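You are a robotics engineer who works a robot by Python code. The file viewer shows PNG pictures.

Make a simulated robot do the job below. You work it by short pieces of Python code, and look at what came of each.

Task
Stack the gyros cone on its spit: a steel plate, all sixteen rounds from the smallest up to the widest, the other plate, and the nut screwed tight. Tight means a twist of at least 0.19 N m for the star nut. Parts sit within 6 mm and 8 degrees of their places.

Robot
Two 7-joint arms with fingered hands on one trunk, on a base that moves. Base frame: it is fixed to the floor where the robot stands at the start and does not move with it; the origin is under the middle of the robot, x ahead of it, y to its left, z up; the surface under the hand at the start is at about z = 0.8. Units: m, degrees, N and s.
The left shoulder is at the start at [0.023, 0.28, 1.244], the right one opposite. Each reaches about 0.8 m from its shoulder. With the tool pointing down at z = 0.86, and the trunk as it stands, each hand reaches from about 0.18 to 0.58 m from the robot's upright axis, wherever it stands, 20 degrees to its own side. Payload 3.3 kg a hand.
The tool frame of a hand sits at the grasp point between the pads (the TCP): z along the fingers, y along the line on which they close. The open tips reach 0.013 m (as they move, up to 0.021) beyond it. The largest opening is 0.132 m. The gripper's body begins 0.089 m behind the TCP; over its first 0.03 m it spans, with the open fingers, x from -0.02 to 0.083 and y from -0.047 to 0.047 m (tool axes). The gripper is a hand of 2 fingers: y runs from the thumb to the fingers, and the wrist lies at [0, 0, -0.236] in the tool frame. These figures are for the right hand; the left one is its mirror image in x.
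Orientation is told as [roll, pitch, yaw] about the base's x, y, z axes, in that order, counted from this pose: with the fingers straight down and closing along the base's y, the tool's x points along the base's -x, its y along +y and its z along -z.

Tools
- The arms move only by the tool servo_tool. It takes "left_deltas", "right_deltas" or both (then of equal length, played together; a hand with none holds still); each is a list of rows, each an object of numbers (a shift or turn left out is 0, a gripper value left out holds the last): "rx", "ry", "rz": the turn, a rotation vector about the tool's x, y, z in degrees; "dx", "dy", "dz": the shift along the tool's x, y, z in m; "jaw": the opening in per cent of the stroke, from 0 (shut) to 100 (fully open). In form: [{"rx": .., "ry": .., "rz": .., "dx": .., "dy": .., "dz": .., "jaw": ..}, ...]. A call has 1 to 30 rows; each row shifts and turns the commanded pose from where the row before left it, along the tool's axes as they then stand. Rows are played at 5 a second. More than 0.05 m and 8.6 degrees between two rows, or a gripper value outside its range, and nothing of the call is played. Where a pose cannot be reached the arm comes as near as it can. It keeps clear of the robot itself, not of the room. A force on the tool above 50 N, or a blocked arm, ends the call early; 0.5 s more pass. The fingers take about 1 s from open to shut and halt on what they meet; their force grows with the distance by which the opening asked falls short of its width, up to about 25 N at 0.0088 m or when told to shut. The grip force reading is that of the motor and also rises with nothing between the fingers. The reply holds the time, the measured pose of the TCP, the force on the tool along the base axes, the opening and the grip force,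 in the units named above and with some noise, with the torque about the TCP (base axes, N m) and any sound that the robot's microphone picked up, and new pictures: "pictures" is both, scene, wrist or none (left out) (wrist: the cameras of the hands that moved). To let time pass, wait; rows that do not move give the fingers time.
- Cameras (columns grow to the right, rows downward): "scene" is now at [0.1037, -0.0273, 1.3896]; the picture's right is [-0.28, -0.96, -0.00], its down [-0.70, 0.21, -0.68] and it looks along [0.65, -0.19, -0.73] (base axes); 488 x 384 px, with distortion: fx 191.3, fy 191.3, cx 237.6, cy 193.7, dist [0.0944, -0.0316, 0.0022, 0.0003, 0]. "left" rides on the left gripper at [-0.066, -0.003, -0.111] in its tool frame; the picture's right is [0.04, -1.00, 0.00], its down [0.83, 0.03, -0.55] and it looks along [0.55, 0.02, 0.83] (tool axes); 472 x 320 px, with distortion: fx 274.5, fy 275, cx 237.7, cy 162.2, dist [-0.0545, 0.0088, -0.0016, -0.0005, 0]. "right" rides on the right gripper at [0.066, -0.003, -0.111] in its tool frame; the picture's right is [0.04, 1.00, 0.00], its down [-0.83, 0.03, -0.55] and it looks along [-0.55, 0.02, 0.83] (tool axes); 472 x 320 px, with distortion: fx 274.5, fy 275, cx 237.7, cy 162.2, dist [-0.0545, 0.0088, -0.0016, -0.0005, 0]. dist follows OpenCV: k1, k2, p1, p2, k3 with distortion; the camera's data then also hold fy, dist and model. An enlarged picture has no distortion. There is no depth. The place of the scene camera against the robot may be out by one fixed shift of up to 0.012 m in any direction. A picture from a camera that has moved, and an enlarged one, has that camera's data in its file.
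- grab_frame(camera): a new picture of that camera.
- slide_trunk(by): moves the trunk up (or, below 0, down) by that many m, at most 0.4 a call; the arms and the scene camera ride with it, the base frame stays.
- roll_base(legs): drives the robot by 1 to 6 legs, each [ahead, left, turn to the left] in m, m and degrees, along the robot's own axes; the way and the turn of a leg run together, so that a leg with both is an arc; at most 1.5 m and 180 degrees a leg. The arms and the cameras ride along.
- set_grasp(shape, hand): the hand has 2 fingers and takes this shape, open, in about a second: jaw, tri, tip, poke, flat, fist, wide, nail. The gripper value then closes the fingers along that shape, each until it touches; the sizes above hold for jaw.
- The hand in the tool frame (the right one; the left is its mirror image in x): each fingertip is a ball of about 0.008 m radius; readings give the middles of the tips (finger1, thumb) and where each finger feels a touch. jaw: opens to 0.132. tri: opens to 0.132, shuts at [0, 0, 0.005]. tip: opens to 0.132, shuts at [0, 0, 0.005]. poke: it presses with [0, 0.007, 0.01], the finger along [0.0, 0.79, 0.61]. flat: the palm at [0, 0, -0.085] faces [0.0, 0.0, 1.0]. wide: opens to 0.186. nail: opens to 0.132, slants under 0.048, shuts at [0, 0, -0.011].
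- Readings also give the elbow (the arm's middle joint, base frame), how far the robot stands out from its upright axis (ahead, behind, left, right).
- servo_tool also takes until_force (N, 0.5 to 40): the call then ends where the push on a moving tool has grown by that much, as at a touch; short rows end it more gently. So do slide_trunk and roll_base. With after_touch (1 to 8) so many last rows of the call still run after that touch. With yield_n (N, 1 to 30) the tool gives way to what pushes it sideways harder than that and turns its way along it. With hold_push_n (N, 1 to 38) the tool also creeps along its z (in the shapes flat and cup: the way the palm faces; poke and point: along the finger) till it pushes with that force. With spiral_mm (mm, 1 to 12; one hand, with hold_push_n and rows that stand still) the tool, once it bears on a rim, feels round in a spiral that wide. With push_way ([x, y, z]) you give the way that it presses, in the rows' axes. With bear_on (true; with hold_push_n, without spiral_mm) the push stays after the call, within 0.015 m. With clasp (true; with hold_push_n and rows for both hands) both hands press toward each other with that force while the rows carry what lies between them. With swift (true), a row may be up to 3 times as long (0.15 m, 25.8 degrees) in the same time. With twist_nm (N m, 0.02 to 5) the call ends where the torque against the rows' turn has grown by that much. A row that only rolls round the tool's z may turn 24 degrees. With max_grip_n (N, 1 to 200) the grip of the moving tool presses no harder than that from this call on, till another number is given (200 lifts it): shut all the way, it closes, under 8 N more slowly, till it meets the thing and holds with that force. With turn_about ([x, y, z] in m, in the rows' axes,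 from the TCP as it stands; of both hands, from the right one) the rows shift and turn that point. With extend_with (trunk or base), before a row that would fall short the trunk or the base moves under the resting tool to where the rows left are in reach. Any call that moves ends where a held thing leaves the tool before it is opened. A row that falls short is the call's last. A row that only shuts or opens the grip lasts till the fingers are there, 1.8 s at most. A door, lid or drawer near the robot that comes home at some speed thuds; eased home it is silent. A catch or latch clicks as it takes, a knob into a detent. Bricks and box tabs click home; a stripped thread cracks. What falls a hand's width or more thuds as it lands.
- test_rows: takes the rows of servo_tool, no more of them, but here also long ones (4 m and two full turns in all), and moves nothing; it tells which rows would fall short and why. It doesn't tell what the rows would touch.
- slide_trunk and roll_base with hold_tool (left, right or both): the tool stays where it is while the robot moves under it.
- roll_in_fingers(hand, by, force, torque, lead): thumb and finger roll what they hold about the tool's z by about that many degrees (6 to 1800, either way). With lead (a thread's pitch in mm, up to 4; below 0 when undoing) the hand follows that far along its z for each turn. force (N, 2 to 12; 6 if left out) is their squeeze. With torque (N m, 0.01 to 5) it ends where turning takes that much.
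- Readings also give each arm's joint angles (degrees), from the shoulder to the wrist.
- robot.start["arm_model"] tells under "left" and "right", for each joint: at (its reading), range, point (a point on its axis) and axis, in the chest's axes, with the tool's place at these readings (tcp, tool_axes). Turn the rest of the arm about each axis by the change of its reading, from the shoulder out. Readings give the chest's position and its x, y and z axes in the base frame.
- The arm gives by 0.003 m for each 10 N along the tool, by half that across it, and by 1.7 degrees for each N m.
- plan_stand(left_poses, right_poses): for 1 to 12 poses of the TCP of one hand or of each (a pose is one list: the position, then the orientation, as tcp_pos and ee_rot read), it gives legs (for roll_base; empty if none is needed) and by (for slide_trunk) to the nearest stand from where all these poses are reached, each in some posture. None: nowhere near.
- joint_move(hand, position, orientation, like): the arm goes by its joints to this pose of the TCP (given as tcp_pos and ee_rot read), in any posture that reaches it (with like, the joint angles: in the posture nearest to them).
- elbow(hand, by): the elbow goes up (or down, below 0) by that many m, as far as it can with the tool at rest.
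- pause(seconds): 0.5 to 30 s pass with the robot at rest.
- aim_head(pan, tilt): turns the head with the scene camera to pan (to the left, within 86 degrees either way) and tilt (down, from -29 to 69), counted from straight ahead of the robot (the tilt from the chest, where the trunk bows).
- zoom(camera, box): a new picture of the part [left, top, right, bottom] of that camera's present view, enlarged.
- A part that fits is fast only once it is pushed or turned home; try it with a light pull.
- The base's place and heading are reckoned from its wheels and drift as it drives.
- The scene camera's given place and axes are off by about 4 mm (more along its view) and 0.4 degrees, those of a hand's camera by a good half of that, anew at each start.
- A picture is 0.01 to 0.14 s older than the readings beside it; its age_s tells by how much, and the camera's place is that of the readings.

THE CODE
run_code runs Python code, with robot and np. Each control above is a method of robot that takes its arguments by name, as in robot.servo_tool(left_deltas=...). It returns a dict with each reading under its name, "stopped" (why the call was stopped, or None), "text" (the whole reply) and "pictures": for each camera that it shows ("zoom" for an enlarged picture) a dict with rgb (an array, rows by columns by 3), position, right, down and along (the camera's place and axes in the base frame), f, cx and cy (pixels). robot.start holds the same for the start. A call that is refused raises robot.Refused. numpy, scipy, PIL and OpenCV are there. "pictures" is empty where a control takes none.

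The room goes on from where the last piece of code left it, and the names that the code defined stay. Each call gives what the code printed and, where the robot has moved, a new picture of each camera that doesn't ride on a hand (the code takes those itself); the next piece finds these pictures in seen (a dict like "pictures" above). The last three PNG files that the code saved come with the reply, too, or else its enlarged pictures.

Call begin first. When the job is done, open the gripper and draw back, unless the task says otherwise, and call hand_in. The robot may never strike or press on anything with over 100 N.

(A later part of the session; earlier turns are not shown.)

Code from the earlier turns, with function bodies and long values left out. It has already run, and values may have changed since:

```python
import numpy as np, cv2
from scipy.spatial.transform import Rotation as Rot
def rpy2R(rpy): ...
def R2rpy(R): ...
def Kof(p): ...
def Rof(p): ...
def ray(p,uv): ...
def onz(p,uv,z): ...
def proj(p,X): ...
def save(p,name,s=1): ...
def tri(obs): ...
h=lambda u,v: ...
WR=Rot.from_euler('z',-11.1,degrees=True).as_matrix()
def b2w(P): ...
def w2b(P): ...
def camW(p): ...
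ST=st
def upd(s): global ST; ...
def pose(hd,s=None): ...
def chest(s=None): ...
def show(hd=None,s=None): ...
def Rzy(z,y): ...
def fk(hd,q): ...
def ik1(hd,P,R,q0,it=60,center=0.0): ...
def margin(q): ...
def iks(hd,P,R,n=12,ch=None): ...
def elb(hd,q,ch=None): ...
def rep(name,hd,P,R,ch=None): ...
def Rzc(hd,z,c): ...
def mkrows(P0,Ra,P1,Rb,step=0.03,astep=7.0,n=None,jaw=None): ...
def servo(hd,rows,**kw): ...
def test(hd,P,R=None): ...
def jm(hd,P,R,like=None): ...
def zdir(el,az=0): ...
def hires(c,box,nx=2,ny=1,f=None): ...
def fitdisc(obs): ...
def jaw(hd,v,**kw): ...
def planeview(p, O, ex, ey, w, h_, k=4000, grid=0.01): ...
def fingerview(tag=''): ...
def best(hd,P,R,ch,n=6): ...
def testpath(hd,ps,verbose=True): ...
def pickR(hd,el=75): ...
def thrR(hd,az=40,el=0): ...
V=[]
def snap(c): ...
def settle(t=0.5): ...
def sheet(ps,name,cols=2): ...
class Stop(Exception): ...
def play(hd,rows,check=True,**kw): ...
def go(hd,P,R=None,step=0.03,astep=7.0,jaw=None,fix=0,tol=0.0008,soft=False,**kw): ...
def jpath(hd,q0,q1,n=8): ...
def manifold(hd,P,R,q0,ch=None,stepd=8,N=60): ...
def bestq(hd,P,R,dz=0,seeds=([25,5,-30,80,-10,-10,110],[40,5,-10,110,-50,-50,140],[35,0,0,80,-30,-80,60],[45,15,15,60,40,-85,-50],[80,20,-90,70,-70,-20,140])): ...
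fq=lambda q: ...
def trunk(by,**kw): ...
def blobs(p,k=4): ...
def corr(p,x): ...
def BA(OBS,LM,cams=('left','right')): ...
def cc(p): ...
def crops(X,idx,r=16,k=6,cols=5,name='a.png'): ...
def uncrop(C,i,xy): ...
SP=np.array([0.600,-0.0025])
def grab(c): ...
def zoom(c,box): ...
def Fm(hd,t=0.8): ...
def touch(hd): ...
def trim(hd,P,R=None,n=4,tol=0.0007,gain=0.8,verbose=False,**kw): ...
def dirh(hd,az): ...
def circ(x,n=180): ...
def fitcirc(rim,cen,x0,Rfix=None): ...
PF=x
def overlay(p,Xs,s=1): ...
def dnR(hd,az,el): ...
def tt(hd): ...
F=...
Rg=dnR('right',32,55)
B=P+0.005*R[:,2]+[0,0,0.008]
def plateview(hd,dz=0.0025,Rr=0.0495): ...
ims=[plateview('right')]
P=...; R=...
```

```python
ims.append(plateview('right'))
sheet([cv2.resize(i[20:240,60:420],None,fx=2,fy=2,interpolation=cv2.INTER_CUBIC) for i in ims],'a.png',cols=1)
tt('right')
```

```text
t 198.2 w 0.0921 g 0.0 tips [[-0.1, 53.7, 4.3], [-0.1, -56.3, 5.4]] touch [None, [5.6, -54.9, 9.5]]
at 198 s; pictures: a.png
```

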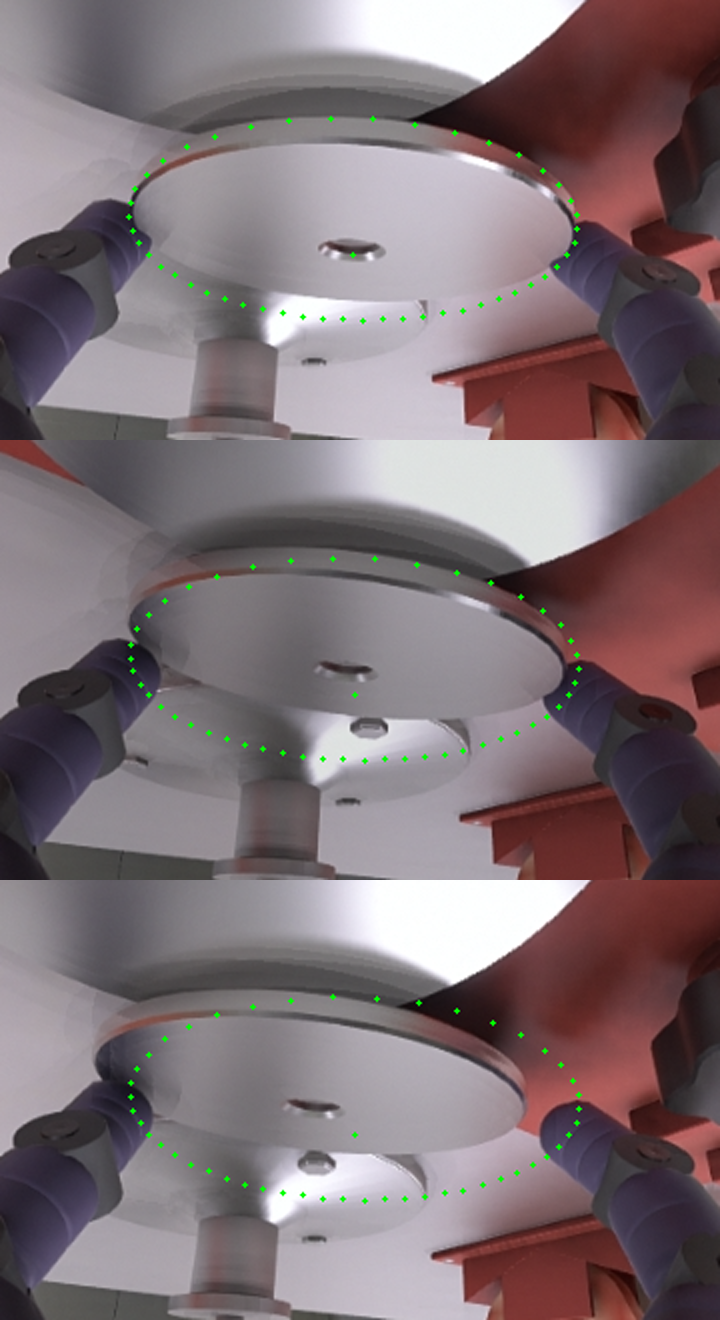

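```python
jaw('right',92);P,R=pose('right');go('right',P+[0,0,0.03],step=0.01);go('right',P+[-0.005,-0.005,0.06],dnR('right',32,70));settle()
A2=hires('right',[110,0,370,200],2,1);save(A2,'b.png')
go('left',[0.45,0.16,0.97],thrR('left',45,20));go('left',[0.45,0.075,0.90],thrR('left',65,20));settle()
A1=hires('left',[120,60,360,280],2,2);save(A1,'a.png');show()
```

```text
left P [0.4496 0.0743 0.9008] z [ 0.398 -0.851 -0.342] y [ 0.905  0.425 -0.003] F [-0.3 -1.1 -0.3] T [-0.04  0.01  0.01] w 0.132 g 0.0 q [24, 42, -61, 97, -15, 6, 126]
right P [ 0.4601 -0.0385  0.8908] z [ 0.295  0.18  -0.938] y [-0.531  0.847 -0.005] F [ 0.9 -0.3  0.3] T [-0.01  0.01 -0.02] w 0.1226 g 0.0 q [71, 9, -90, 92, -72, -34, 43]
at 205 s; pictures: scene, b.png, a.png
```

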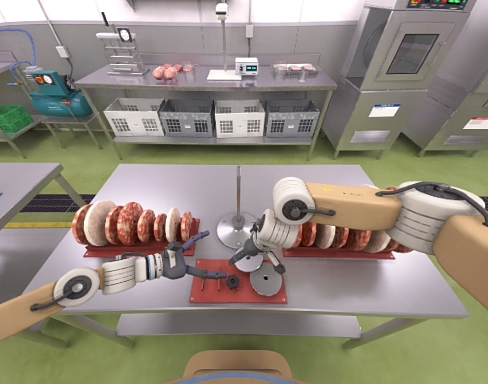

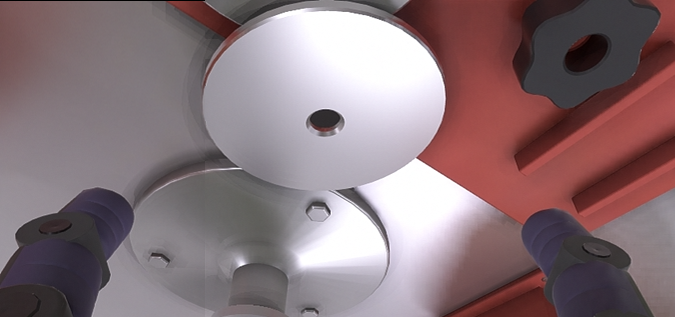

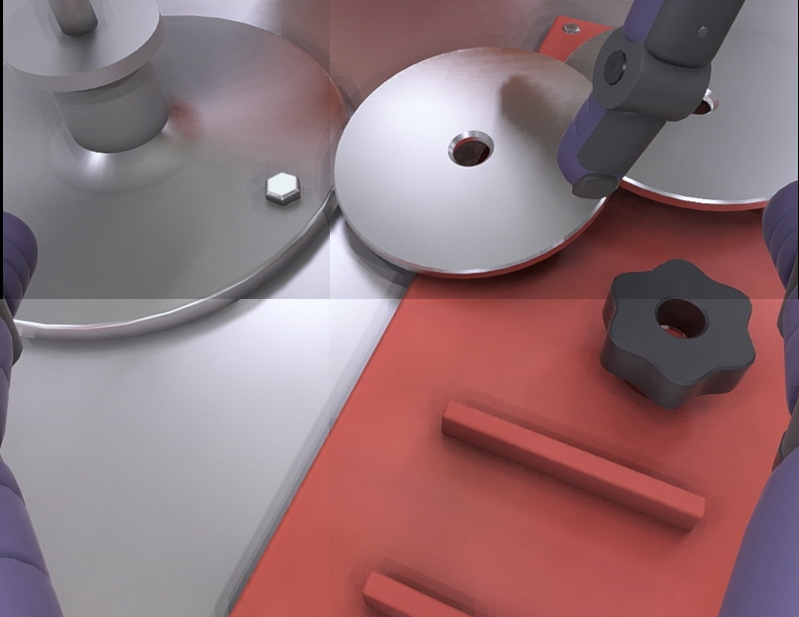

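```python
x,e=fitcirc([(A1,[(335,170),(365,100),(430,57),(490,47),(555,62),(590,215),(520,260),(450,271),(380,244)]),(A2,[(203,100),(225,50),(320,12),(410,42),(445,98),(415,160),(320,190),(240,167)])],[(A1,(470,148)),(A2,(325,122))],PF,Rfix=0.049)
PF=x;print(x,e,np.degrees(np.arctan(np.hypot(x[3],x[4]))),np.degrees(np.arctan2(x[4],x[3])))
save(overlay(A1,circ(x,60)[0]),'a.png');save(overlay(A2,circ(x,60)[0]),'b.png')
```

```text
[ 0.4731 -0.0354  0.8216  0.1159  0.1534  0.049 ] 0.0026059969304244313 10.885117152570498 52.92798156569916
at 205 s; pictures: a.png, b.png
```

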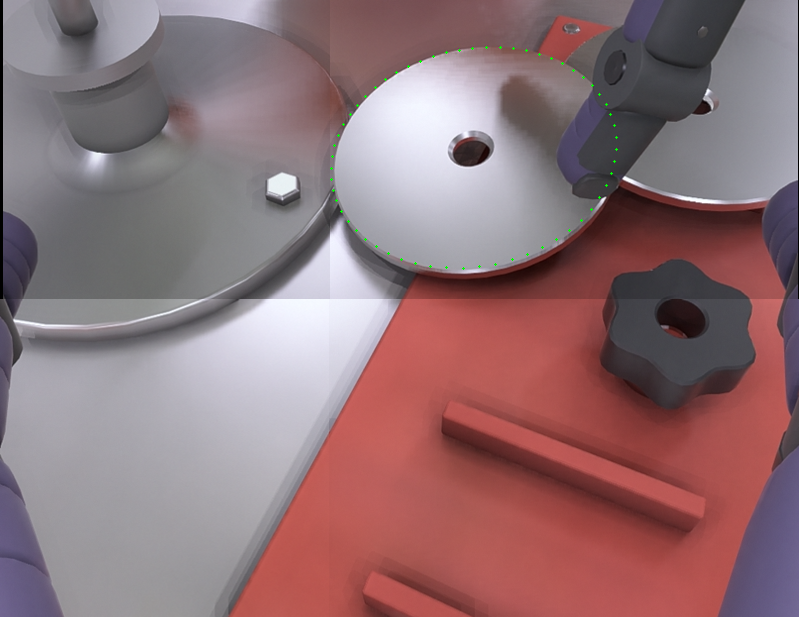

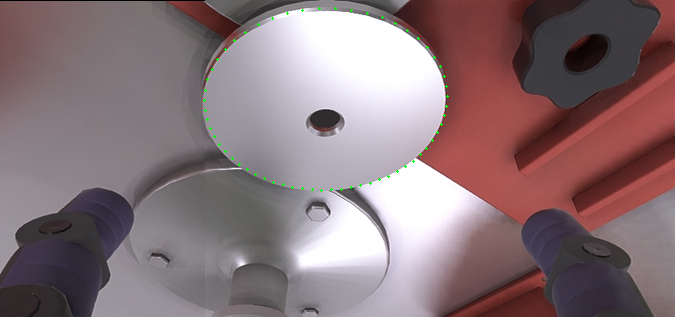

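```python
go('left',[0.5,0.1,0.97],thrR('left',45,10),jaw=45);Rl=thrR('left',45,5);Tl=np.r_[SP,0.97]-0.004*Rl[:,2]
go('left',Tl,Rl,step=0.02);trim('left',Tl,Rl);F0=Fm('left',1.5)
servo('left',[dict(jaw=12),{}]);tt('left')
servo('left',[dict(jaw=4),{},{}],max_grip_n=6);tt('left');print(Fm('left')-F0)
for i in range(6):
    P,R=pose('left');s_=servo('left',mkrows(P,R,P+[0,0,0.003],R,n=2));print(pose('left')[0],(WR.T@np.array(s_['left_ft_force'])-F0).round(1),(Fm('left',0.6)-F0).round(2));tt('left')
save(grab('left'),'a.png',1.5)
```

```text
t 214.8 w 0.0154 g 0.1 tips [[0.1, 16.2, 5.0], [-0.4, -16.3, 4.6]] touch None
  t 215.8 w 0.0106 g 5.4 tips [[-0.5, 10.7, 3.0], [0.2, -13.4, 4.0]] touch [[0.1, 4.9, 4.2], [-0.5, -5.6, 4.5]]
[-0.4152 -1.9871 -0.28  ]
[0.5973 0.001  0.9716] [-2.4 -0.5 -4.3] [-2.46 -1.32 -3.93]
  t 217.9 w 0.0102 g 6.1 tips [[-0.5, 10.7, 3.0], [0.2, -13.4, 4.0]] touch [[0.5, 5.2, 4.1], [-0.3, -6.5, 3.4]]
[ 0.5983 -0.0018  0.9753] [ 0.3 -2.1 -3.9] [ 0.53 -2.59 -4.55]
  t 219.3 w 0.0099 g 6.0 tips [[0.4, 9.9, 4.3], [0.2, -13.4, 4.0]] touch [[-0.4, 4.6, 2.1], [-0.5, -6.7, 2.1]]
[ 0.5992 -0.0017  0.9782] [ 1.8 -3.4 -5.2] [ 1.6  -2.84 -3.95]
  t 220.6 w 0.0102 g 6.1 tips [[0.4, 9.9, 4.3], [0.2, -13.4, 4.0]] touch [[0.1, 5.1, 1.8], [0.6, -7.6, 2.0]]
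[ 0.5995 -0.0002  0.9822] [ 1.5 -2.8 -4.9] [ 1.68 -3.17 -4.23]
  t 221.9 w 0.0101 g 6.1 tips [[0.4, 9.9, 4.3], [0.2, -13.4, 4.0]] touch [[-0.3, 4.5, 2.1], [0.2, -7.1, 2.4]]
[ 0.5986 -0.0008  0.9837] [ 1.6 -2.9 -4. ] [ 1.47 -2.8  -4.31]
  t 223.2 w 0.0098 g 6.1 tips [[0.4, 9.9, 4.3], [0.2, -13.4, 4.0]] touch [[-0.4, 4.7, 2.2], [-0.4, -7.0, 1.7]]
[ 0.6001 -0.0026  0.9879] [ 2.2 -3.1 -4.5] [ 2.   -3.79 -4.49]
  t 224.5 w 0.0093 g 6.5 tips [[0.4, 9.9, 4.3], [-0.3, -12.3, 3.9]] touch [[0.4, 5.7, 1.2], [0.9, -6.8, 0.7]]
at 225 s; pictures: scene, a.png
```

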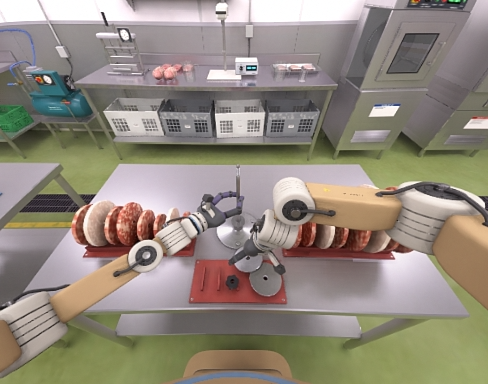

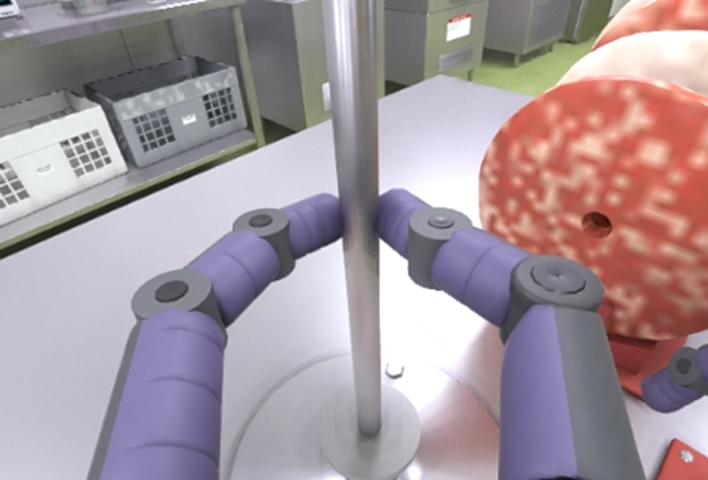

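```python
jaw('left',50,max_grip_n=200);go('left',[0.52,0.1,1.0],thrR('left',45,5));go('left',[0.56,0.28,1.12],thrR('left',25,0),jaw=100)
nrm=circ(PF)[1];Cm=PF[:3]-0.0025*nrm
Rg=dnR('right',44,69);B=Cm+0.004*Rg[:,2];T=B-0.005*Rg[:,2];print(B)
go('right',T+[0,0,0.025],Rg,jaw=85);trim('right',T+[0,0,0.025],Rg);show('right')
p=grab('right');save(overlay(p,circ(PF,60)[0],2),'a.png')
```

```text
[ 0.4739 -0.0347  0.8154]
right P [ 0.4723 -0.0348  0.8438] z [ 0.26   0.253 -0.932] y [-0.692  0.722  0.003] F [-0.3 -0.7 -0.1] T [ 0.03  0.03 -0.01] w 0.111 g 0.0 q [67, 12, -94, 84, -56, -30, 17]
at 234 s; pictures: scene, a.png
```

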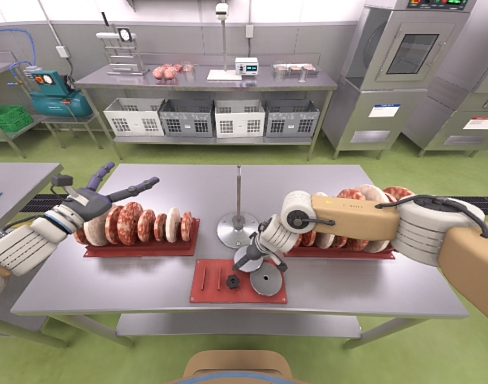

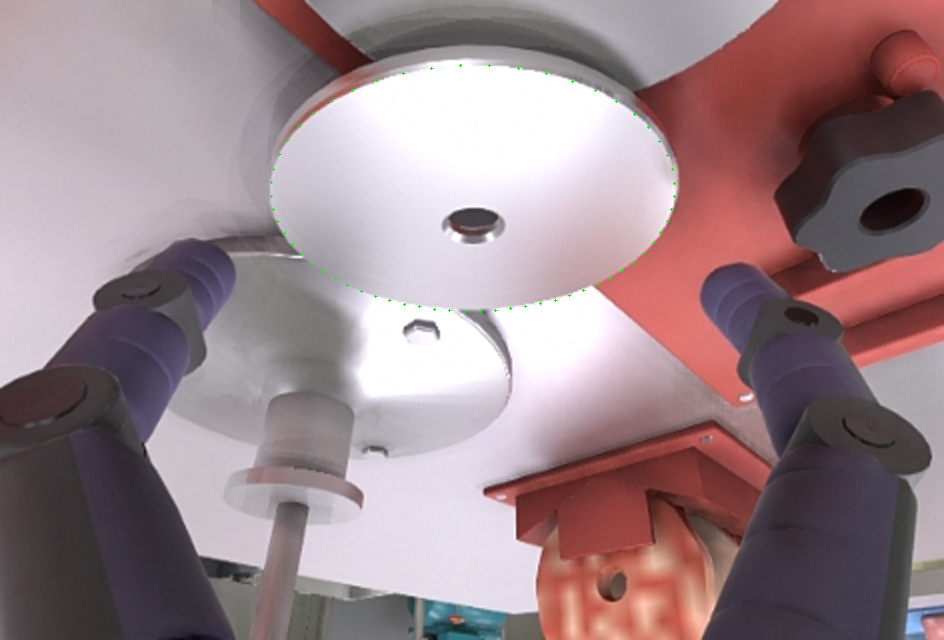

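```python
go('right',T+[0,0,0.005],Rg,step=0.007,until_force=4,soft=True);trim('right',T+[0,0,0.005],Rg);show('right')
go('right',T-[0,0,0.004],Rg,step=0.002,until_force=2.5,soft=True);show('right');tt('right')
ims=[grab('right')]
servo('right',[dict(jaw=71),{}],max_grip_n=200);tt('right')
servo('right',[dict(jaw=65.5),{}]);tt('right');show('right');ims.append(grab('right'))
P,R=pose('right');go('right',P+[0,0,0.012],step=0.003);tt('right');show('right');ims.append(grab('right'))
settle(2);tt('right');ims.append(grab('right'))
sheet(ims,'a.png')
```

```text
right P [ 0.4729 -0.0356  0.8247] z [ 0.253  0.252 -0.934] y [-0.697  0.717  0.005] F [ 0.4 -0.3  0.7] T [ 0.    0.   -0.03] w 0.111 g 0.0 q [65, 11, -96, 80, -53, -29, 14]
right P [ 0.4735 -0.0346  0.82  ] z [ 0.26   0.251 -0.932] y [-0.697  0.717 -0.002] F [-0.2 -0.5 -0.4] T [ 0.01 -0.03  0.02] w 0.111 g 0.0 q [65, 11, -96, 80, -52, -30, 13]
STOPPED stopped in row 5 (right hand): the force on the tool changed by as much as was asked; the commanded pose now lies on the row's line, as far along as the tool got
  t 237.6 w 0.111 g 0.0 tips [[0.2, 64.6, 5.0], [0.2, -64.5, 4.8]] touch None
  t 239.2 w 0.0927 g 2.6 tips [[0.0, 55.4, 5.2], [0.0, -55.7, 5.7]] touch [[2.8, 51.8, 6.7], [-1.6, -50.4, 3.1]]
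  t 240.3 w 0.0913 g 15.1 tips [[0.0, 55.4, 5.2], [-0.4, -54.4, 5.3]] touch [[0.7, 51.4, 5.6], [-0.5, -48.7, 2.6]]
right P [ 0.4723 -0.0349  0.821 ] z [ 0.258  0.253 -0.932] y [-0.698  0.716  0.002] F [-0.7  0.3 -0.4] T [ 0.15  0.15 -0.03] w 0.0913 g 15.1 q [65, 11, -96, 80, -52, -29, 13]
  t 241.7 w 0.0916 g 14.9 tips [[0.0, 53.7, 4.7], [-0.5, -55.6, 5.1]] touch [[-0.1, 49.1, 4.9], [-1.5, -49.8, 2.8]]
right P [ 0.4714 -0.0357  0.8317] z [ 0.262  0.252 -0.932] y [-0.699  0.715 -0.003] F [ 0.4 -0.3 -2.8] T [-0.03 -0.02 -0.05] w 0.0916 g 14.9 q [66, 11, -95, 82, -54, -30, 15]
  t 243.7 w 0.0916 g 14.7 tips [[0.0, 53.7, 4.7], [-0.5, -55.6, 5.1]] touch [[-0.4, 48.6, 5.3], [-1.3, -49.6, 3.2]]
at 244 s; pictures: scene, a.png
```

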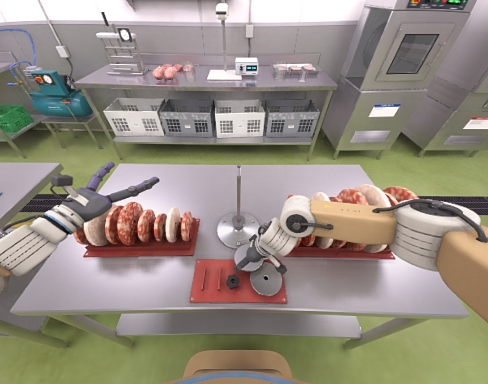

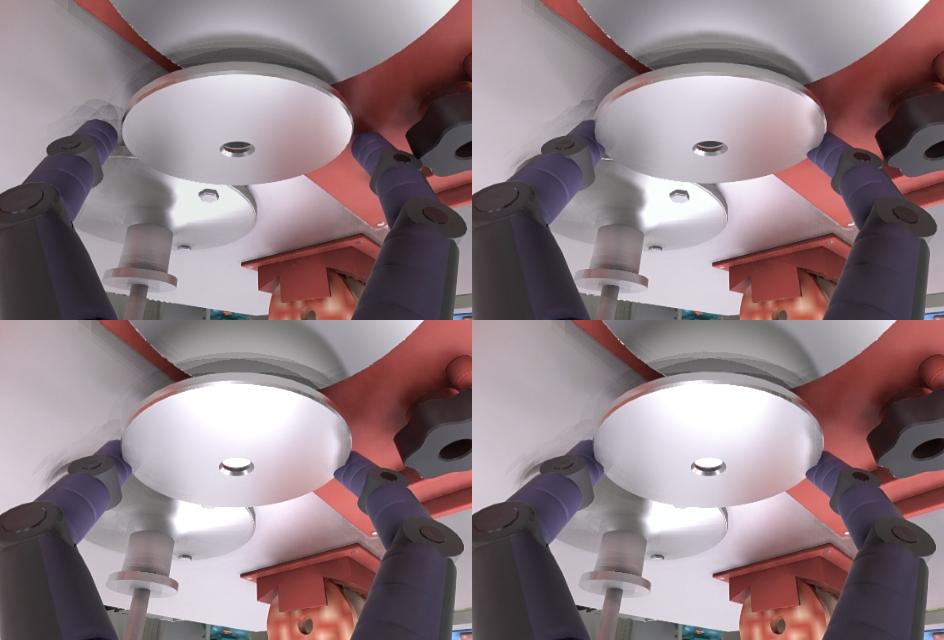

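```python
P,R=pose('right');B=P+0.005*R[:,2];Rg=dnR('right',44,61)
ims=[]
for Bq in([B[0],B[1],0.843],[0.46,0.02,0.843],[0.435,0.07,0.843],[0.411,0.0845,0.835]):
    go('right',np.array(Bq)-0.005*Rg[:,2],Rg,step=0.008,astep=3);tt('right');ims.append(plateview('right',dz=0.004))
show('right')
sheet([cv2.resize(i[30:220,90:390],None,fx=1.6,fy=1.6,interpolation=cv2.INTER_CUBIC) for i in ims],'a.png')
```

```text
t 244.8 w 0.0916 g 14.2 tips [[0.0, 53.7, 4.7], [-0.5, -55.6, 5.1]] touch [[0.0, 48.8, 4.6], [-1.3, -49.7, 3.7]]
  t 246.7 w 0.0916 g 15.1 tips [[0.0, 53.7, 4.7], [-0.5, -55.6, 5.1]] touch [[0.3, 49.0, 4.9], [-1.5, -49.7, 2.9]]
  t 248.6 w 0.0916 g 15.1 tips [[0.0, 53.7, 4.7], [-0.5, -55.6, 5.1]] touch [[0.1, 48.8, 5.2], [-1.3, -49.5, 2.7]]
  t 249.8 w 0.0916 g 14.1 tips [[0.0, 53.7, 4.7], [-0.5, -55.6, 5.1]] touch [[1.0, 48.7, 5.2], [-1.0, -49.8, 2.7]]
right P [0.4107 0.0821 0.84  ] z [ 0.347  0.335 -0.876] y [-0.695  0.719  0.   ] F [ 0.9 -0.3 -3.2] T [-0.02 -0.01  0.02] w 0.0916 g 14.1 q [59, -3, -96, 82, -50, -45, 21]
at 250 s; pictures: scene, a.png
```

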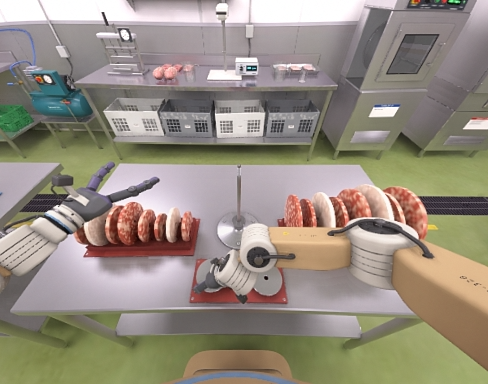

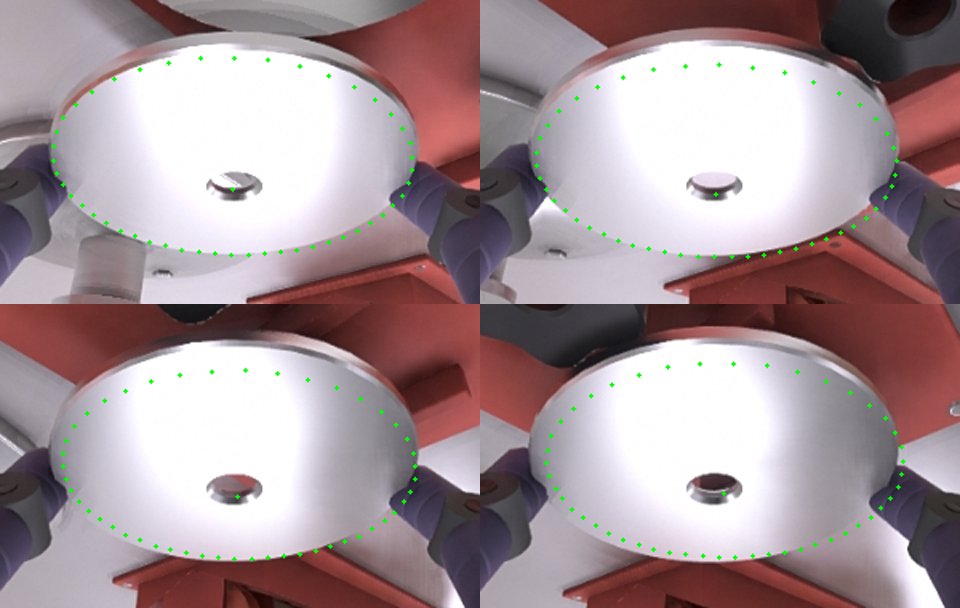

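```python
def toolof(p,hd):
    # tool pose from a (corrected) wrist picture
    Mt,ct=CT[hd];R=Rof(p)@Mt.T;return p['position']-R@ct,R
CT={}
for hd in('left','right'):
    Ms=[];cs=[]
    for v in V:
        if v['cam']==hd: q=cc(v);P,R=v['tcp'];Ms.append(R.T@Rof(q));cs.append(R.T@(q['position']-P))
    CT[hd]=(Rot.from_matrix(np.array(Ms)).mean().as_matrix(),np.median(cs,0));print(hd,CT[hd][1],np.std(cs,0))
P,R=pose('right')
go('right',P-[0,0,0.012],step=0.004);go('right',P-[0,0,0.022],step=0.002,until_force=2.5,soft=True);show('right');print(Fm('right'));tt('right')
jaw('right',85);settle();tt('right');show('right')
p=grab('right');save(overlay(p,circ(np.r_[0.411,0.0845,0.8225,0,0,0.049],48)[0],2),'a.png')
```

```text
left [-0.064  -0.001  -0.1078] [0.0007 0.0008 0.0007]
right [ 0.0634 -0.0006 -0.1078] [0.0009 0.0012 0.0008]
right P [0.4109 0.0811 0.828 ] z [ 0.342  0.337 -0.877] y [-0.699  0.715  0.002] F [-0.8 -0.3 -2.6] T [0.01 0.01 0.03] w 0.0916 g 14.7 q [58, -4, -98, 80, -46, -45, 19]
STOPPED stopped in row 3 (right hand): the force on the tool changed by as much as was asked; the commanded pose now lies on the row's line, as far along as the tool got
[ 0.1664 -0.0693 -2.96  ]
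  t 252.8 w 0.0916 g 15.4 tips [[0.0, 53.7, 4.7], [0.5, -54.5, 4.7]] touch [[0.5, 49.5, 5.0], [-0.8, -49.5, 0.3]]
  t 254.6 w 0.1132 g 0.1 tips [[-0.5, 64.0, 4.6], [0.5, -64.6, 5.7]] touch None
right P [0.4103 0.0808 0.8287] z [ 0.344  0.338 -0.876] y [-0.699  0.715  0.002] F [ 0.5 -0.   0.7] T [0.   0.   0.01] w 0.1132 g 0.1 q [58, -3, -98, 81, -46, -45, 19]
at 255 s; pictures: scene, a.png
```

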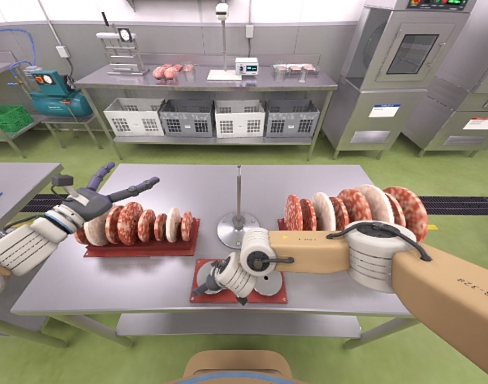

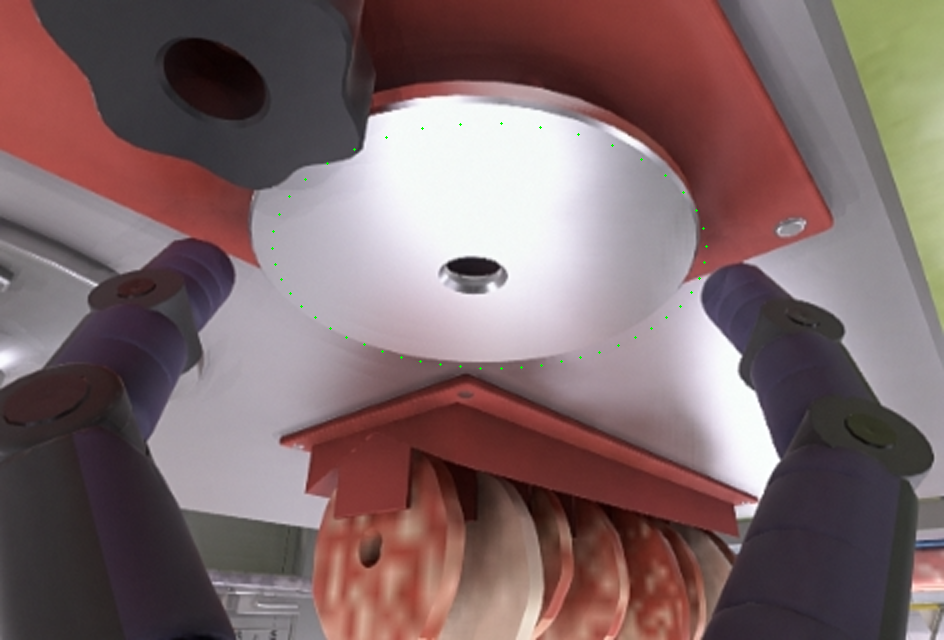

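```python
x,e=fitcirc([(p,[h(252,215),h(290,305),h(480,361),h(660,308),h(698,228),h(640,140),h(480,97)])],[(p,h(473,274))],[0.411,0.08,0.8225,0,0,0.049],Rfix=0.049);print(x,e,onz(p,[h(473,274)],0.8225))
Cm=onz(p,[h(473,274)],0.8225)[0]-[0,0,0.0025]
Rg=dnR('right',44,60);B=Cm+0.0055*Rg[:,2];T=B-0.005*Rg[:,2];print(B,T)
trim('right',T+[0,0,0.004],Rg);show('right')
go('right',T-[0,0,0.004],Rg,step=0.002,until_force=3,soft=True);show('right');tt('right');print(Fm('right'));print(pose('right')[0]-T)
```

```text
[ 0.4098  0.0786  0.8227 -0.0055  0.0073  0.049 ] 0.0005922132856982718 [[0.41   0.0786 0.8225]]
[0.412  0.0806 0.8152] [0.4102 0.0788 0.8196]
right P [0.4098 0.0792 0.8229] z [ 0.357  0.348 -0.867] y [-0.695  0.719  0.002] F [-0.2 -0.1 -0.3] T [0.02 0.   0.03] w 0.1132 g 0.0 q [58, -2, -100, 81, -43, -46, 17]
right P [0.409  0.0795 0.8197] z [ 0.357  0.348 -0.867] y [-0.695  0.719  0.002] F [0.6 0.2 2.1] T [ 0.    0.   -0.01] w 0.1133 g 0.1 q [58, -2, -100, 81, -42, -45, 17]
STOPPED stopped in row 4 (right hand): the force on the tool changed by as much as was asked; the commanded pose now lies on the row's line, as far along as the tool got
  t 258.0 w 0.1133 g 0.1 tips [[-0.5, 64.0, 4.6], [0.5, -64.6, 5.7]] touch [[4.6, 70.1, 12.9], [5.3, -70.8, 13.5]]
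[-0.0762  0.0768  1.54  ]
[-0.0012  0.0007  0.    ]
at 259 s; pictures: scene
```

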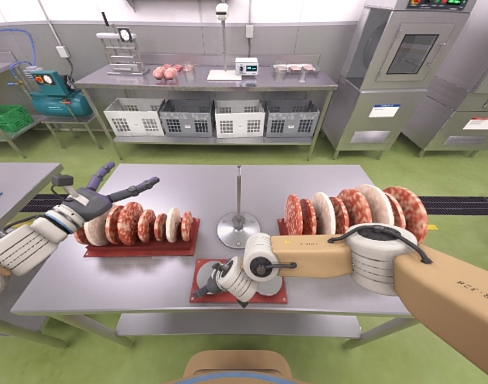

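```python
def plateview(hd,off=0.0,dz=0.0025,Rr=0.049,s=1):
    p=grab(hd);P,R=toolof(p,hd);B=P+off*R[:,2]+[0,0,dz]
    return overlay(p,np.r_[circ(np.r_[B,0,0,Rr],48)[0],[B]],s)
servo('right',[dict(jaw=70),{}]);tt('right')
servo('right',[dict(jaw=64.5),{}]);tt('right');show('right');ims=[plateview('right')]
P,R=pose('right');go('right',P+[0,0,0.02],step=0.004);tt('right');show('right');ims.append(plateview('right'))
go('right',[0.44,0.06,0.85],step=0.015);tt('right');ims.append(plateview('right'))
settle(2);tt('right');ims.append(plateview('right'))
sheet([cv2.resize(i[30:220,90:390],None,fx=1.6,fy=1.6,interpolation=cv2.INTER_CUBIC) for i in ims],'a.png')
testpath('right',[([0.52,-0.02,0.9],Rg),([0.52,-0.02,1.135],Rg),(np.r_[SP,1.135],Rg),(np.r_[SP,0.86],Rg)])
```

```text
t 259.7 w 0.0967 g 11.0 tips [[-0.9, 57.0, 4.7], [-0.2, -57.0, 3.8]] touch [[3.2, 56.5, 8.3], [1.8, -57.0, 8.3]]
  t 260.6 w 0.0796 g 4.4 tips [[-0.1, 47.7, 4.6], [0.7, -51.0, 4.5]] touch [[1.8, 49.3, 1.0], [0.3, -46.2, 1.9]]
right P [0.4083 0.0806 0.8206] z [ 0.36   0.349 -0.865] y [-0.696  0.718  0.   ] F [-0.8  3.8  2.2] T [ 0.03 -0.01 -0.13] w 0.0796 g 4.4 q [58, -3, -100, 81, -42, -46, 17]
right P [0.4095 0.0785 0.837 ] z [ 0.363  0.346 -0.865] y [-0.695  0.719 -0.003] F [-0.6  0.8 -0.5] T [ 0.01 -0.01 -0.04] w 0.0847 g 0.0 q [58, -2, -97, 84, -46, -47, 19]
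STOPPED stopped in row 6 (right hand): the held thing left the tool; the commanded pose is now the measured one
Traceback (most recent call last):
  File "code58", line 7, in <module>
    P,R=pose('right');go('right',P+[0,0,0.02],step=0.004);tt('right');show('right');ims.append(plateview('right'))
                      ~~^^^^^^^^^^^^^^^^^^^^^^^^^^^^^^^^^
  File "code20", line 16, in go
    show(hd);raise Stop(s['stopped'])
             ^^^^^^^^^^^^^^^^^^^^^^^^
Stop: stopped in row 6 (right hand): the held thing left the tool; the commanded pose is now the measured one
at 262 s; pictures: scene
```

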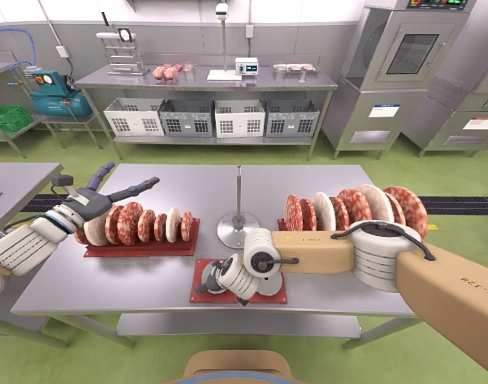

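```python
ims.append(plateview('right'));tt('right')
sheet([cv2.resize(i,None,fx=1.6,fy=1.6,interpolation=cv2.INTER_CUBIC) for i in ims],'a.png',cols=1)
```

```text
t 262.3 w 0.0847 g 0.0 tips [[0.2, 51.3, 4.8], [0.7, -51.0, 4.5]] touch [None, [5.4, -57.0, 12.3]]
at 262 s; pictures: a.png
```

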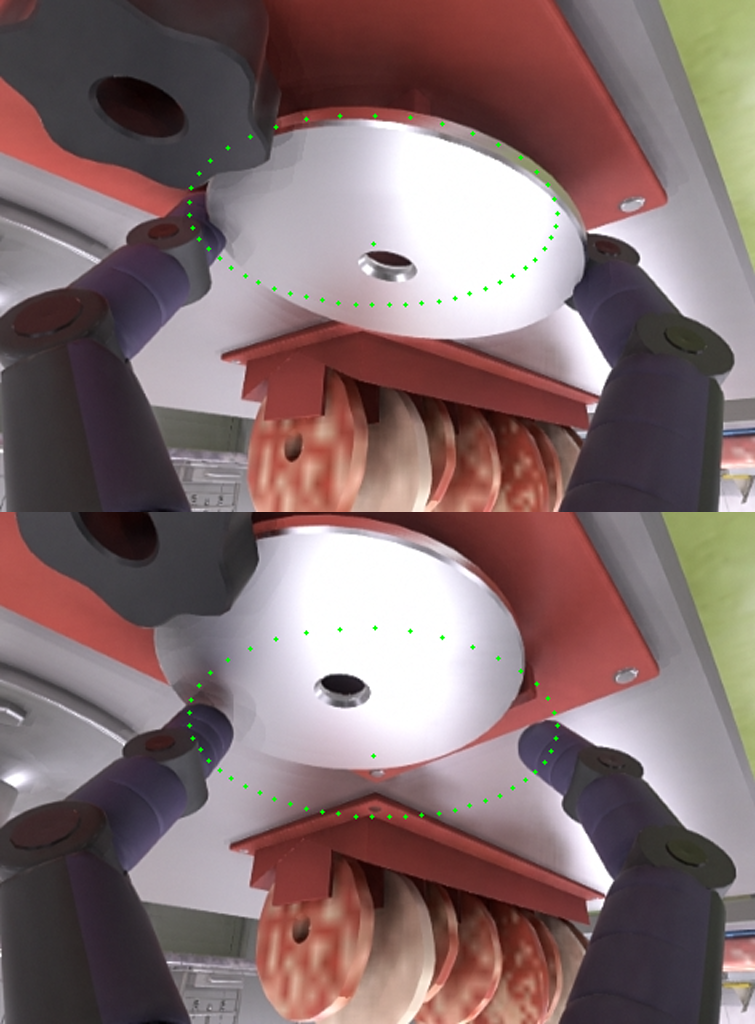

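```python
P,R=pose('right');go('right',P+[0,0,0.008],jaw=88);settle();p=grab('right');tt('right')
z=zoom('right',[100,0,360,173]);save(z,'a.png',2)
```

```text
t 263.5 w 0.1147 g 0.0 tips [[0.0, 65.8, 5.5], [-0.2, -67.1, 5.0]] touch None
at 263 s; pictures: scene, a.png
```

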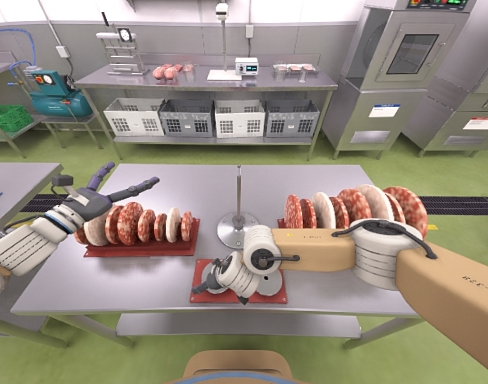

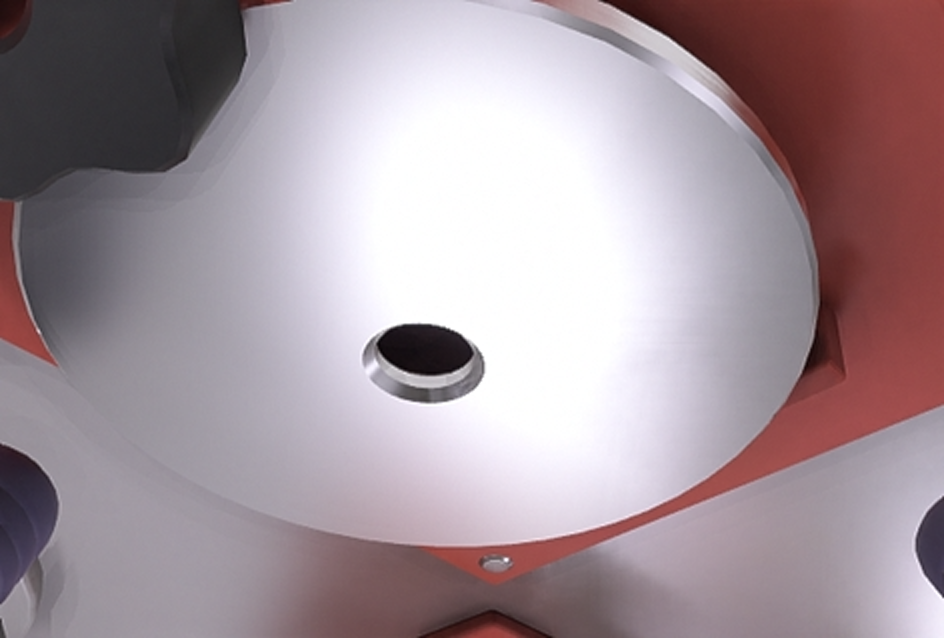

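```python
Cm=onz(z,[h(423,362)],0.8225)[0]-[0,0,0.0025];print(Cm)
B=Cm+0.005*Rg[:,2];T=B-0.005*Rg[:,2];T[2]=0.8203
trim('right',T+[0,0,0.02],Rg);go('right',T+[0,0,0.004],Rg,step=0.005,until_force=4,soft=True);print(trim('right',T,Rg));show('right')
ims=[]
for v in(70,65,60.5,56):
    servo('right',[dict(jaw=v),{}],max_grip_n=18);tt('right');show('right');ims.append(plateview('right'))
    if ST['right_grip_force']>14: break
sheet([cv2.resize(i[30:250,70:410],None,fx=1.4,fy=1.4,interpolation=cv2.INTER_CUBIC) for i in ims],'a.png')
```

```text
[0.412  0.0656 0.82  ]
[-0.0002 -0.0003 -0.0008]
right P [0.4118 0.0653 0.8195] z [ 0.361  0.352 -0.863] y [-0.693  0.721  0.005] F [-1.9  1.3  1.2] T [0.02 0.02 0.09] w 0.1153 g 0.0 q [57, 1, -100, 84, -41, -46, 15]
  t 271.1 w 0.0996 g 18.1 tips [[0.4, 57.1, 6.2], [-0.1, -49.5, 5.7]] touch [[-1.9, 55.3, 7.1], [1.7, -48.3, 9.1]]
right P [0.4088 0.0673 0.8202] z [ 0.359  0.352 -0.864] y [-0.703  0.711 -0.003] F [-10.7   3.7   4.9] T [-0.18 -0.19  0.36] w 0.0996 g 18.1 q [58, 0, -100, 84, -42, -46, 15]
at 271 s; pictures: scene, a.png
```

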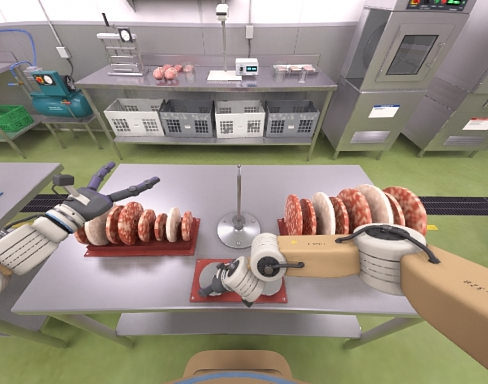

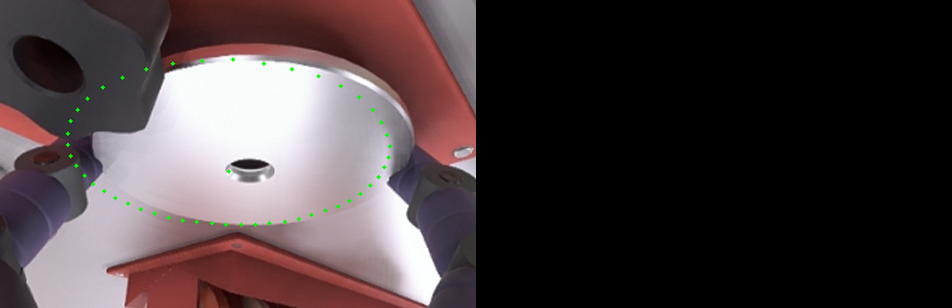

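```python
jaw('right',90,max_grip_n=200);P,R=pose('right');go('right',P+[0,0,0.035],step=0.01)
Rg=dnR('right',85,62)
print(test('right',[0.408,0.075,0.85],Rg))
go('right',[0.408,0.075,0.85],Rg);settle();show('right')
p=grab('right');save(p,'a.png',2)
```

```text
every row is in reach
right fingertips at the last pose, as now bent (base frame): [[0.369, -0.111, 0.845], [0.498, -0.149, 0.846]]
right P [0.4091 0.0751 0.8503] z [ 0.043  0.463 -0.885] y [-0.996  0.09  -0.002] F [-0.2 -0.4  0.2] T [ 0.01 -0.03 -0.01] w 0.1187 g 0.0 q [68, 1, -100, 77, -47, -13, -18]
at 277 s; pictures: scene, a.png
```

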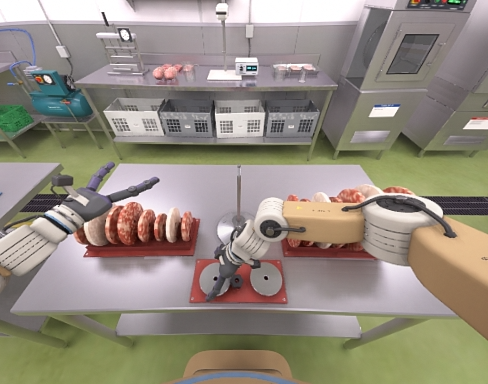

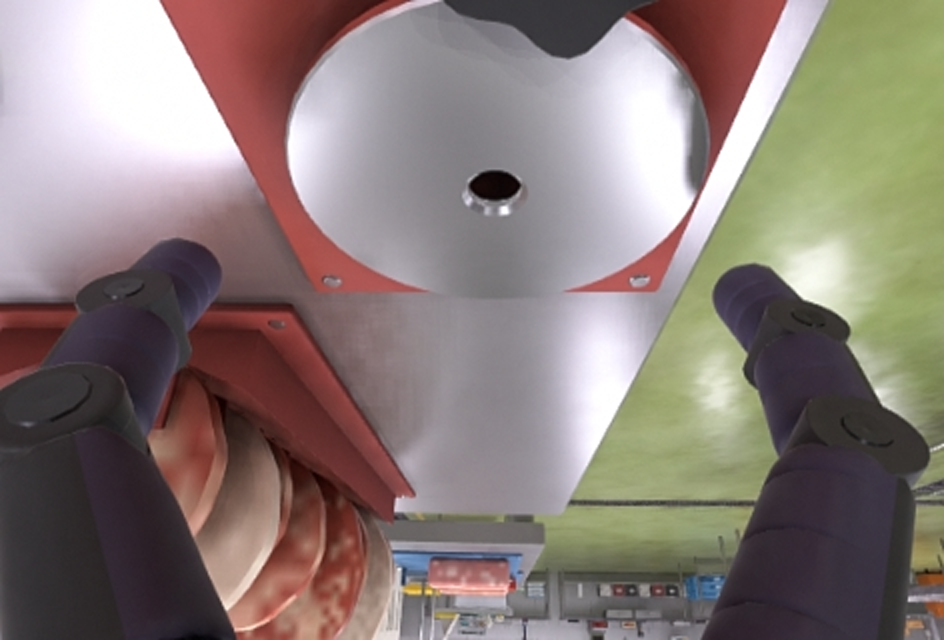

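```python
Cm=onz(p,[h(495,193)],0.8225)[0]-[0,0,0.0025];print(Cm)
Rg=dnR('right',88,61);T=Cm.copy();T[2]=0.8207
go('right',T+[0,0,0.02],Rg,jaw=85);trim('right',T+[0,0,0.02],Rg);go('right',T+[0,0,0.004],Rg,step=0.005,until_force=4,soft=True);print(trim('right',T,Rg));show('right');tt('right')
ims=[plateview('right')]
for v in(71,66,61,56):
    servo('right',[dict(jaw=v),{}],max_grip_n=18);tt('right');show('right');ims.append(plateview('right'))
    if ST['right_grip_force']>13: break
sheet([cv2.resize(i[30:250,70:410],None,fx=1.4,fy=1.4,interpolation=cv2.INTER_CUBIC) for i in ims],'a.png')
```

```text
[0.4033 0.0707 0.82  ]
[-0.0019  0.0004 -0.0003]
right P [0.4014 0.0711 0.8204] z [ 0.016  0.485 -0.875] y [-0.999  0.038  0.003] F [ 0.8 -0.  -0.5] T [ 0.02 -0.01  0.02] w 0.1119 g 0.1 q [64, 2, -102, 73, -42, -10, -25]
  t 283.4 w 0.1119 g 0.1 tips [[-0.2, 63.5, 6.3], [0.0, -63.7, 5.3]] touch None
  t 285.1 w 0.0935 g 3.6 tips [[-0.4, 54.9, 6.2], [0.4, -54.7, 5.0]] touch [[-0.1, 52.2, 5.6], [0.9, -51.2, 5.2]]
right P [0.4018 0.0704 0.8209] z [ 0.019  0.484 -0.875] y [-0.999  0.038  0.   ] F [-2.2 -0.2  0. ] T [-0.   -0.05 -0.02] w 0.0935 g 3.6 q [64, 2, -102, 73, -42, -10, -25]
  t 286.2 w 0.0913 g 13.5 tips [[-0.7, 54.3, 5.0], [0.2, -53.3, 4.9]] touch [[0.4, 52.0, 3.8], [1.2, -50.8, 3.4]]
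right P [0.4014 0.0704 0.8209] z [ 0.018  0.484 -0.875] y [-0.999  0.037  0.   ] F [-3.2 -0.   0.8] T [ 0.03 -0.15  0.  ] w 0.0913 g 13.5 q [64, 2, -102, 73, -42, -10, -25]
at 286 s; pictures: scene, a.png
```

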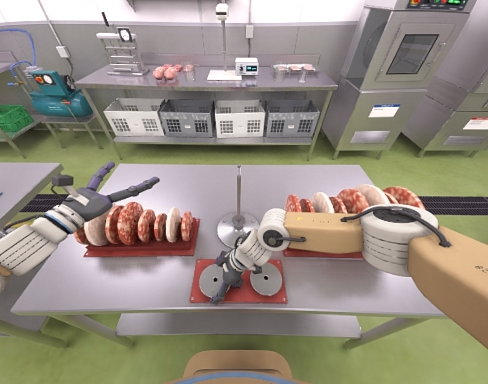

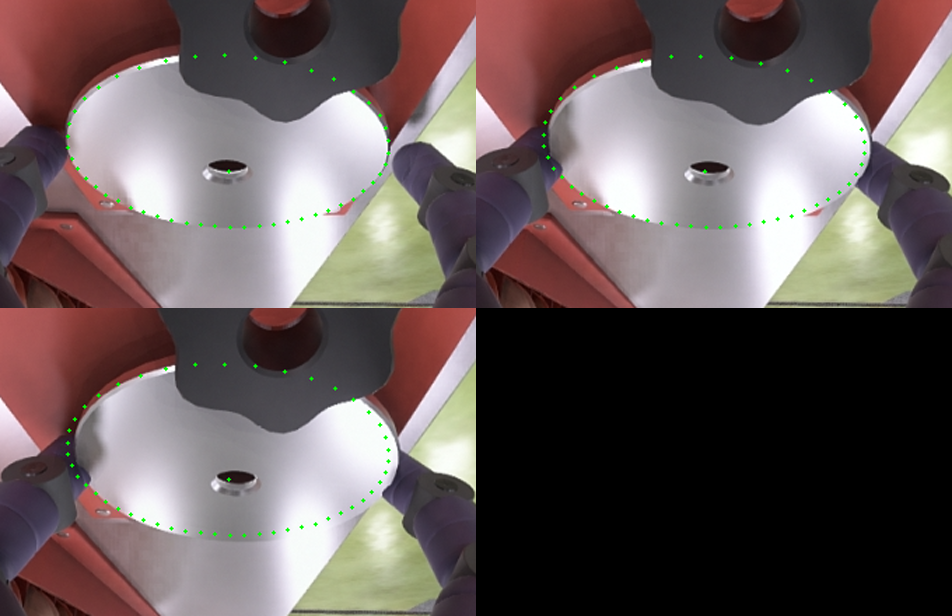

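```python
P,R=pose('right');go('right',P+[0.002,0.02,0.0012],step=0.004);tt('right');show('right');ims=[plateview('right')]
P,R=pose('right');go('right',P+[0.002,0.0,0.012],step=0.004);tt('right');show('right');ims.append(plateview('right'))
settle(2);tt('right');ims.append(plateview('right'))
sheet([cv2.resize(i[30:250,70:410],None,fx=1.4,fy=1.4,interpolation=cv2.INTER_CUBIC) for i in ims],'a.png')
```

```text
t 287.9 w 0.0908 g 7.7 tips [[0.1, 52.6, 5.1], [0.2, -56.2, 5.2]] touch [[-1.3, 47.9, 1.5], [0.2, -50.0, 1.8]]
right P [0.4044 0.0909 0.8218] z [ 0.016  0.483 -0.875] y [-0.999  0.038  0.003] F [-0.1 -0.4 -2.9] T [-0.02 -0.    0.01] w 0.0908 g 7.7 q [64, -2, -102, 68, -42, -9, -25]
  t 289.4 w 0.0909 g 10.4 tips [[0.4, 52.4, 6.5], [0.2, -56.2, 5.2]] touch [[-1.1, 47.6, 0.6], [-0.1, -49.6, 2.7]]
right P [0.4069 0.0913 0.8359] z [ 0.018  0.484 -0.875] y [-0.999  0.039  0.002] F [ 0.2 -0.7 -3.5] T [0.02 0.04 0.  ] w 0.0909 g 10.4 q [66, -2, -101, 71, -44, -10, -24]
  t 291.4 w 0.0896 g 7.4 tips [[-0.2, 52.2, 4.8], [0.2, -56.2, 5.2]] touch [[-1.2, 48.1, 0.2], [0.8, -49.7, 0.7]]
at 291 s; pictures: scene, a.png
```

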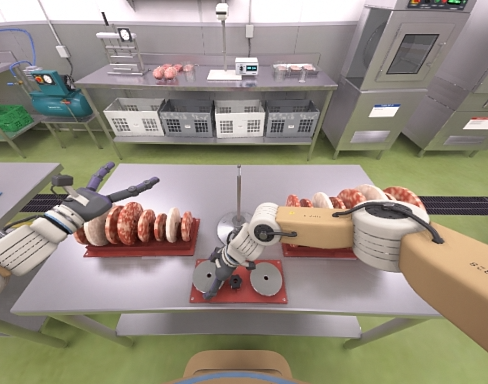

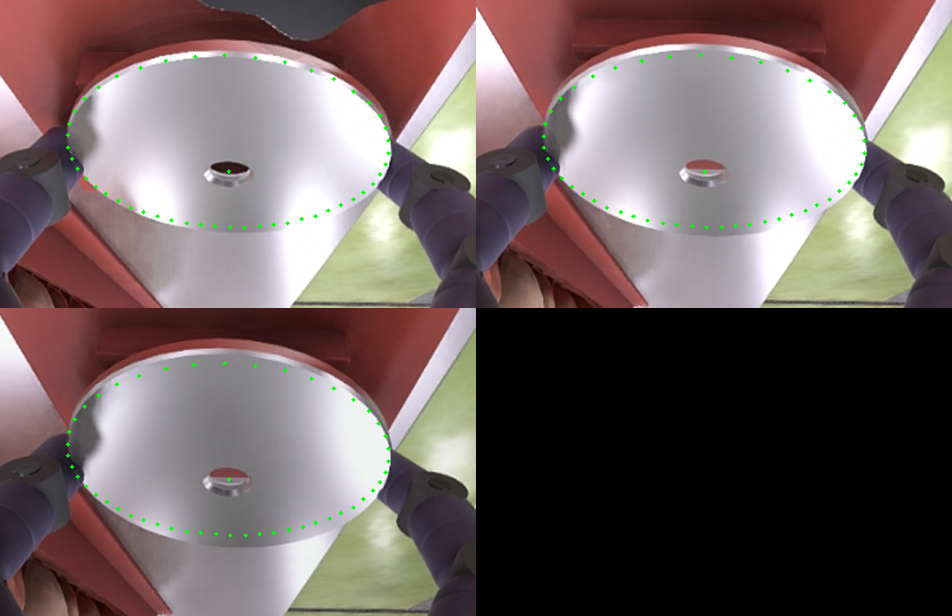

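```python
P,R=pose('right');go('right',[0.408,0.088,0.8225],step=0.005);jaw('right',84);settle();p=grab('right');show('right')
def findhole(p,uv0,r=22):
    im=p['rgb'].astype(float);u0,v0=int(uv0[0]),int(uv0[1]);sub=im[max(0,v0-r):v0+r,max(0,u0-r):u0+r]
    return sub
save(plateview('right',s=2),'a.png')
```

```text
right P [0.4057 0.0878 0.8202] z [ 0.018  0.484 -0.875] y [-0.999  0.039  0.002] F [0.3 0.8 0.5] T [0.02 0.   0.  ] w 0.1122 g 0.1 q [64, -2, -102, 68, -42, -9, -26]
at 294 s; pictures: scene, a.png
```

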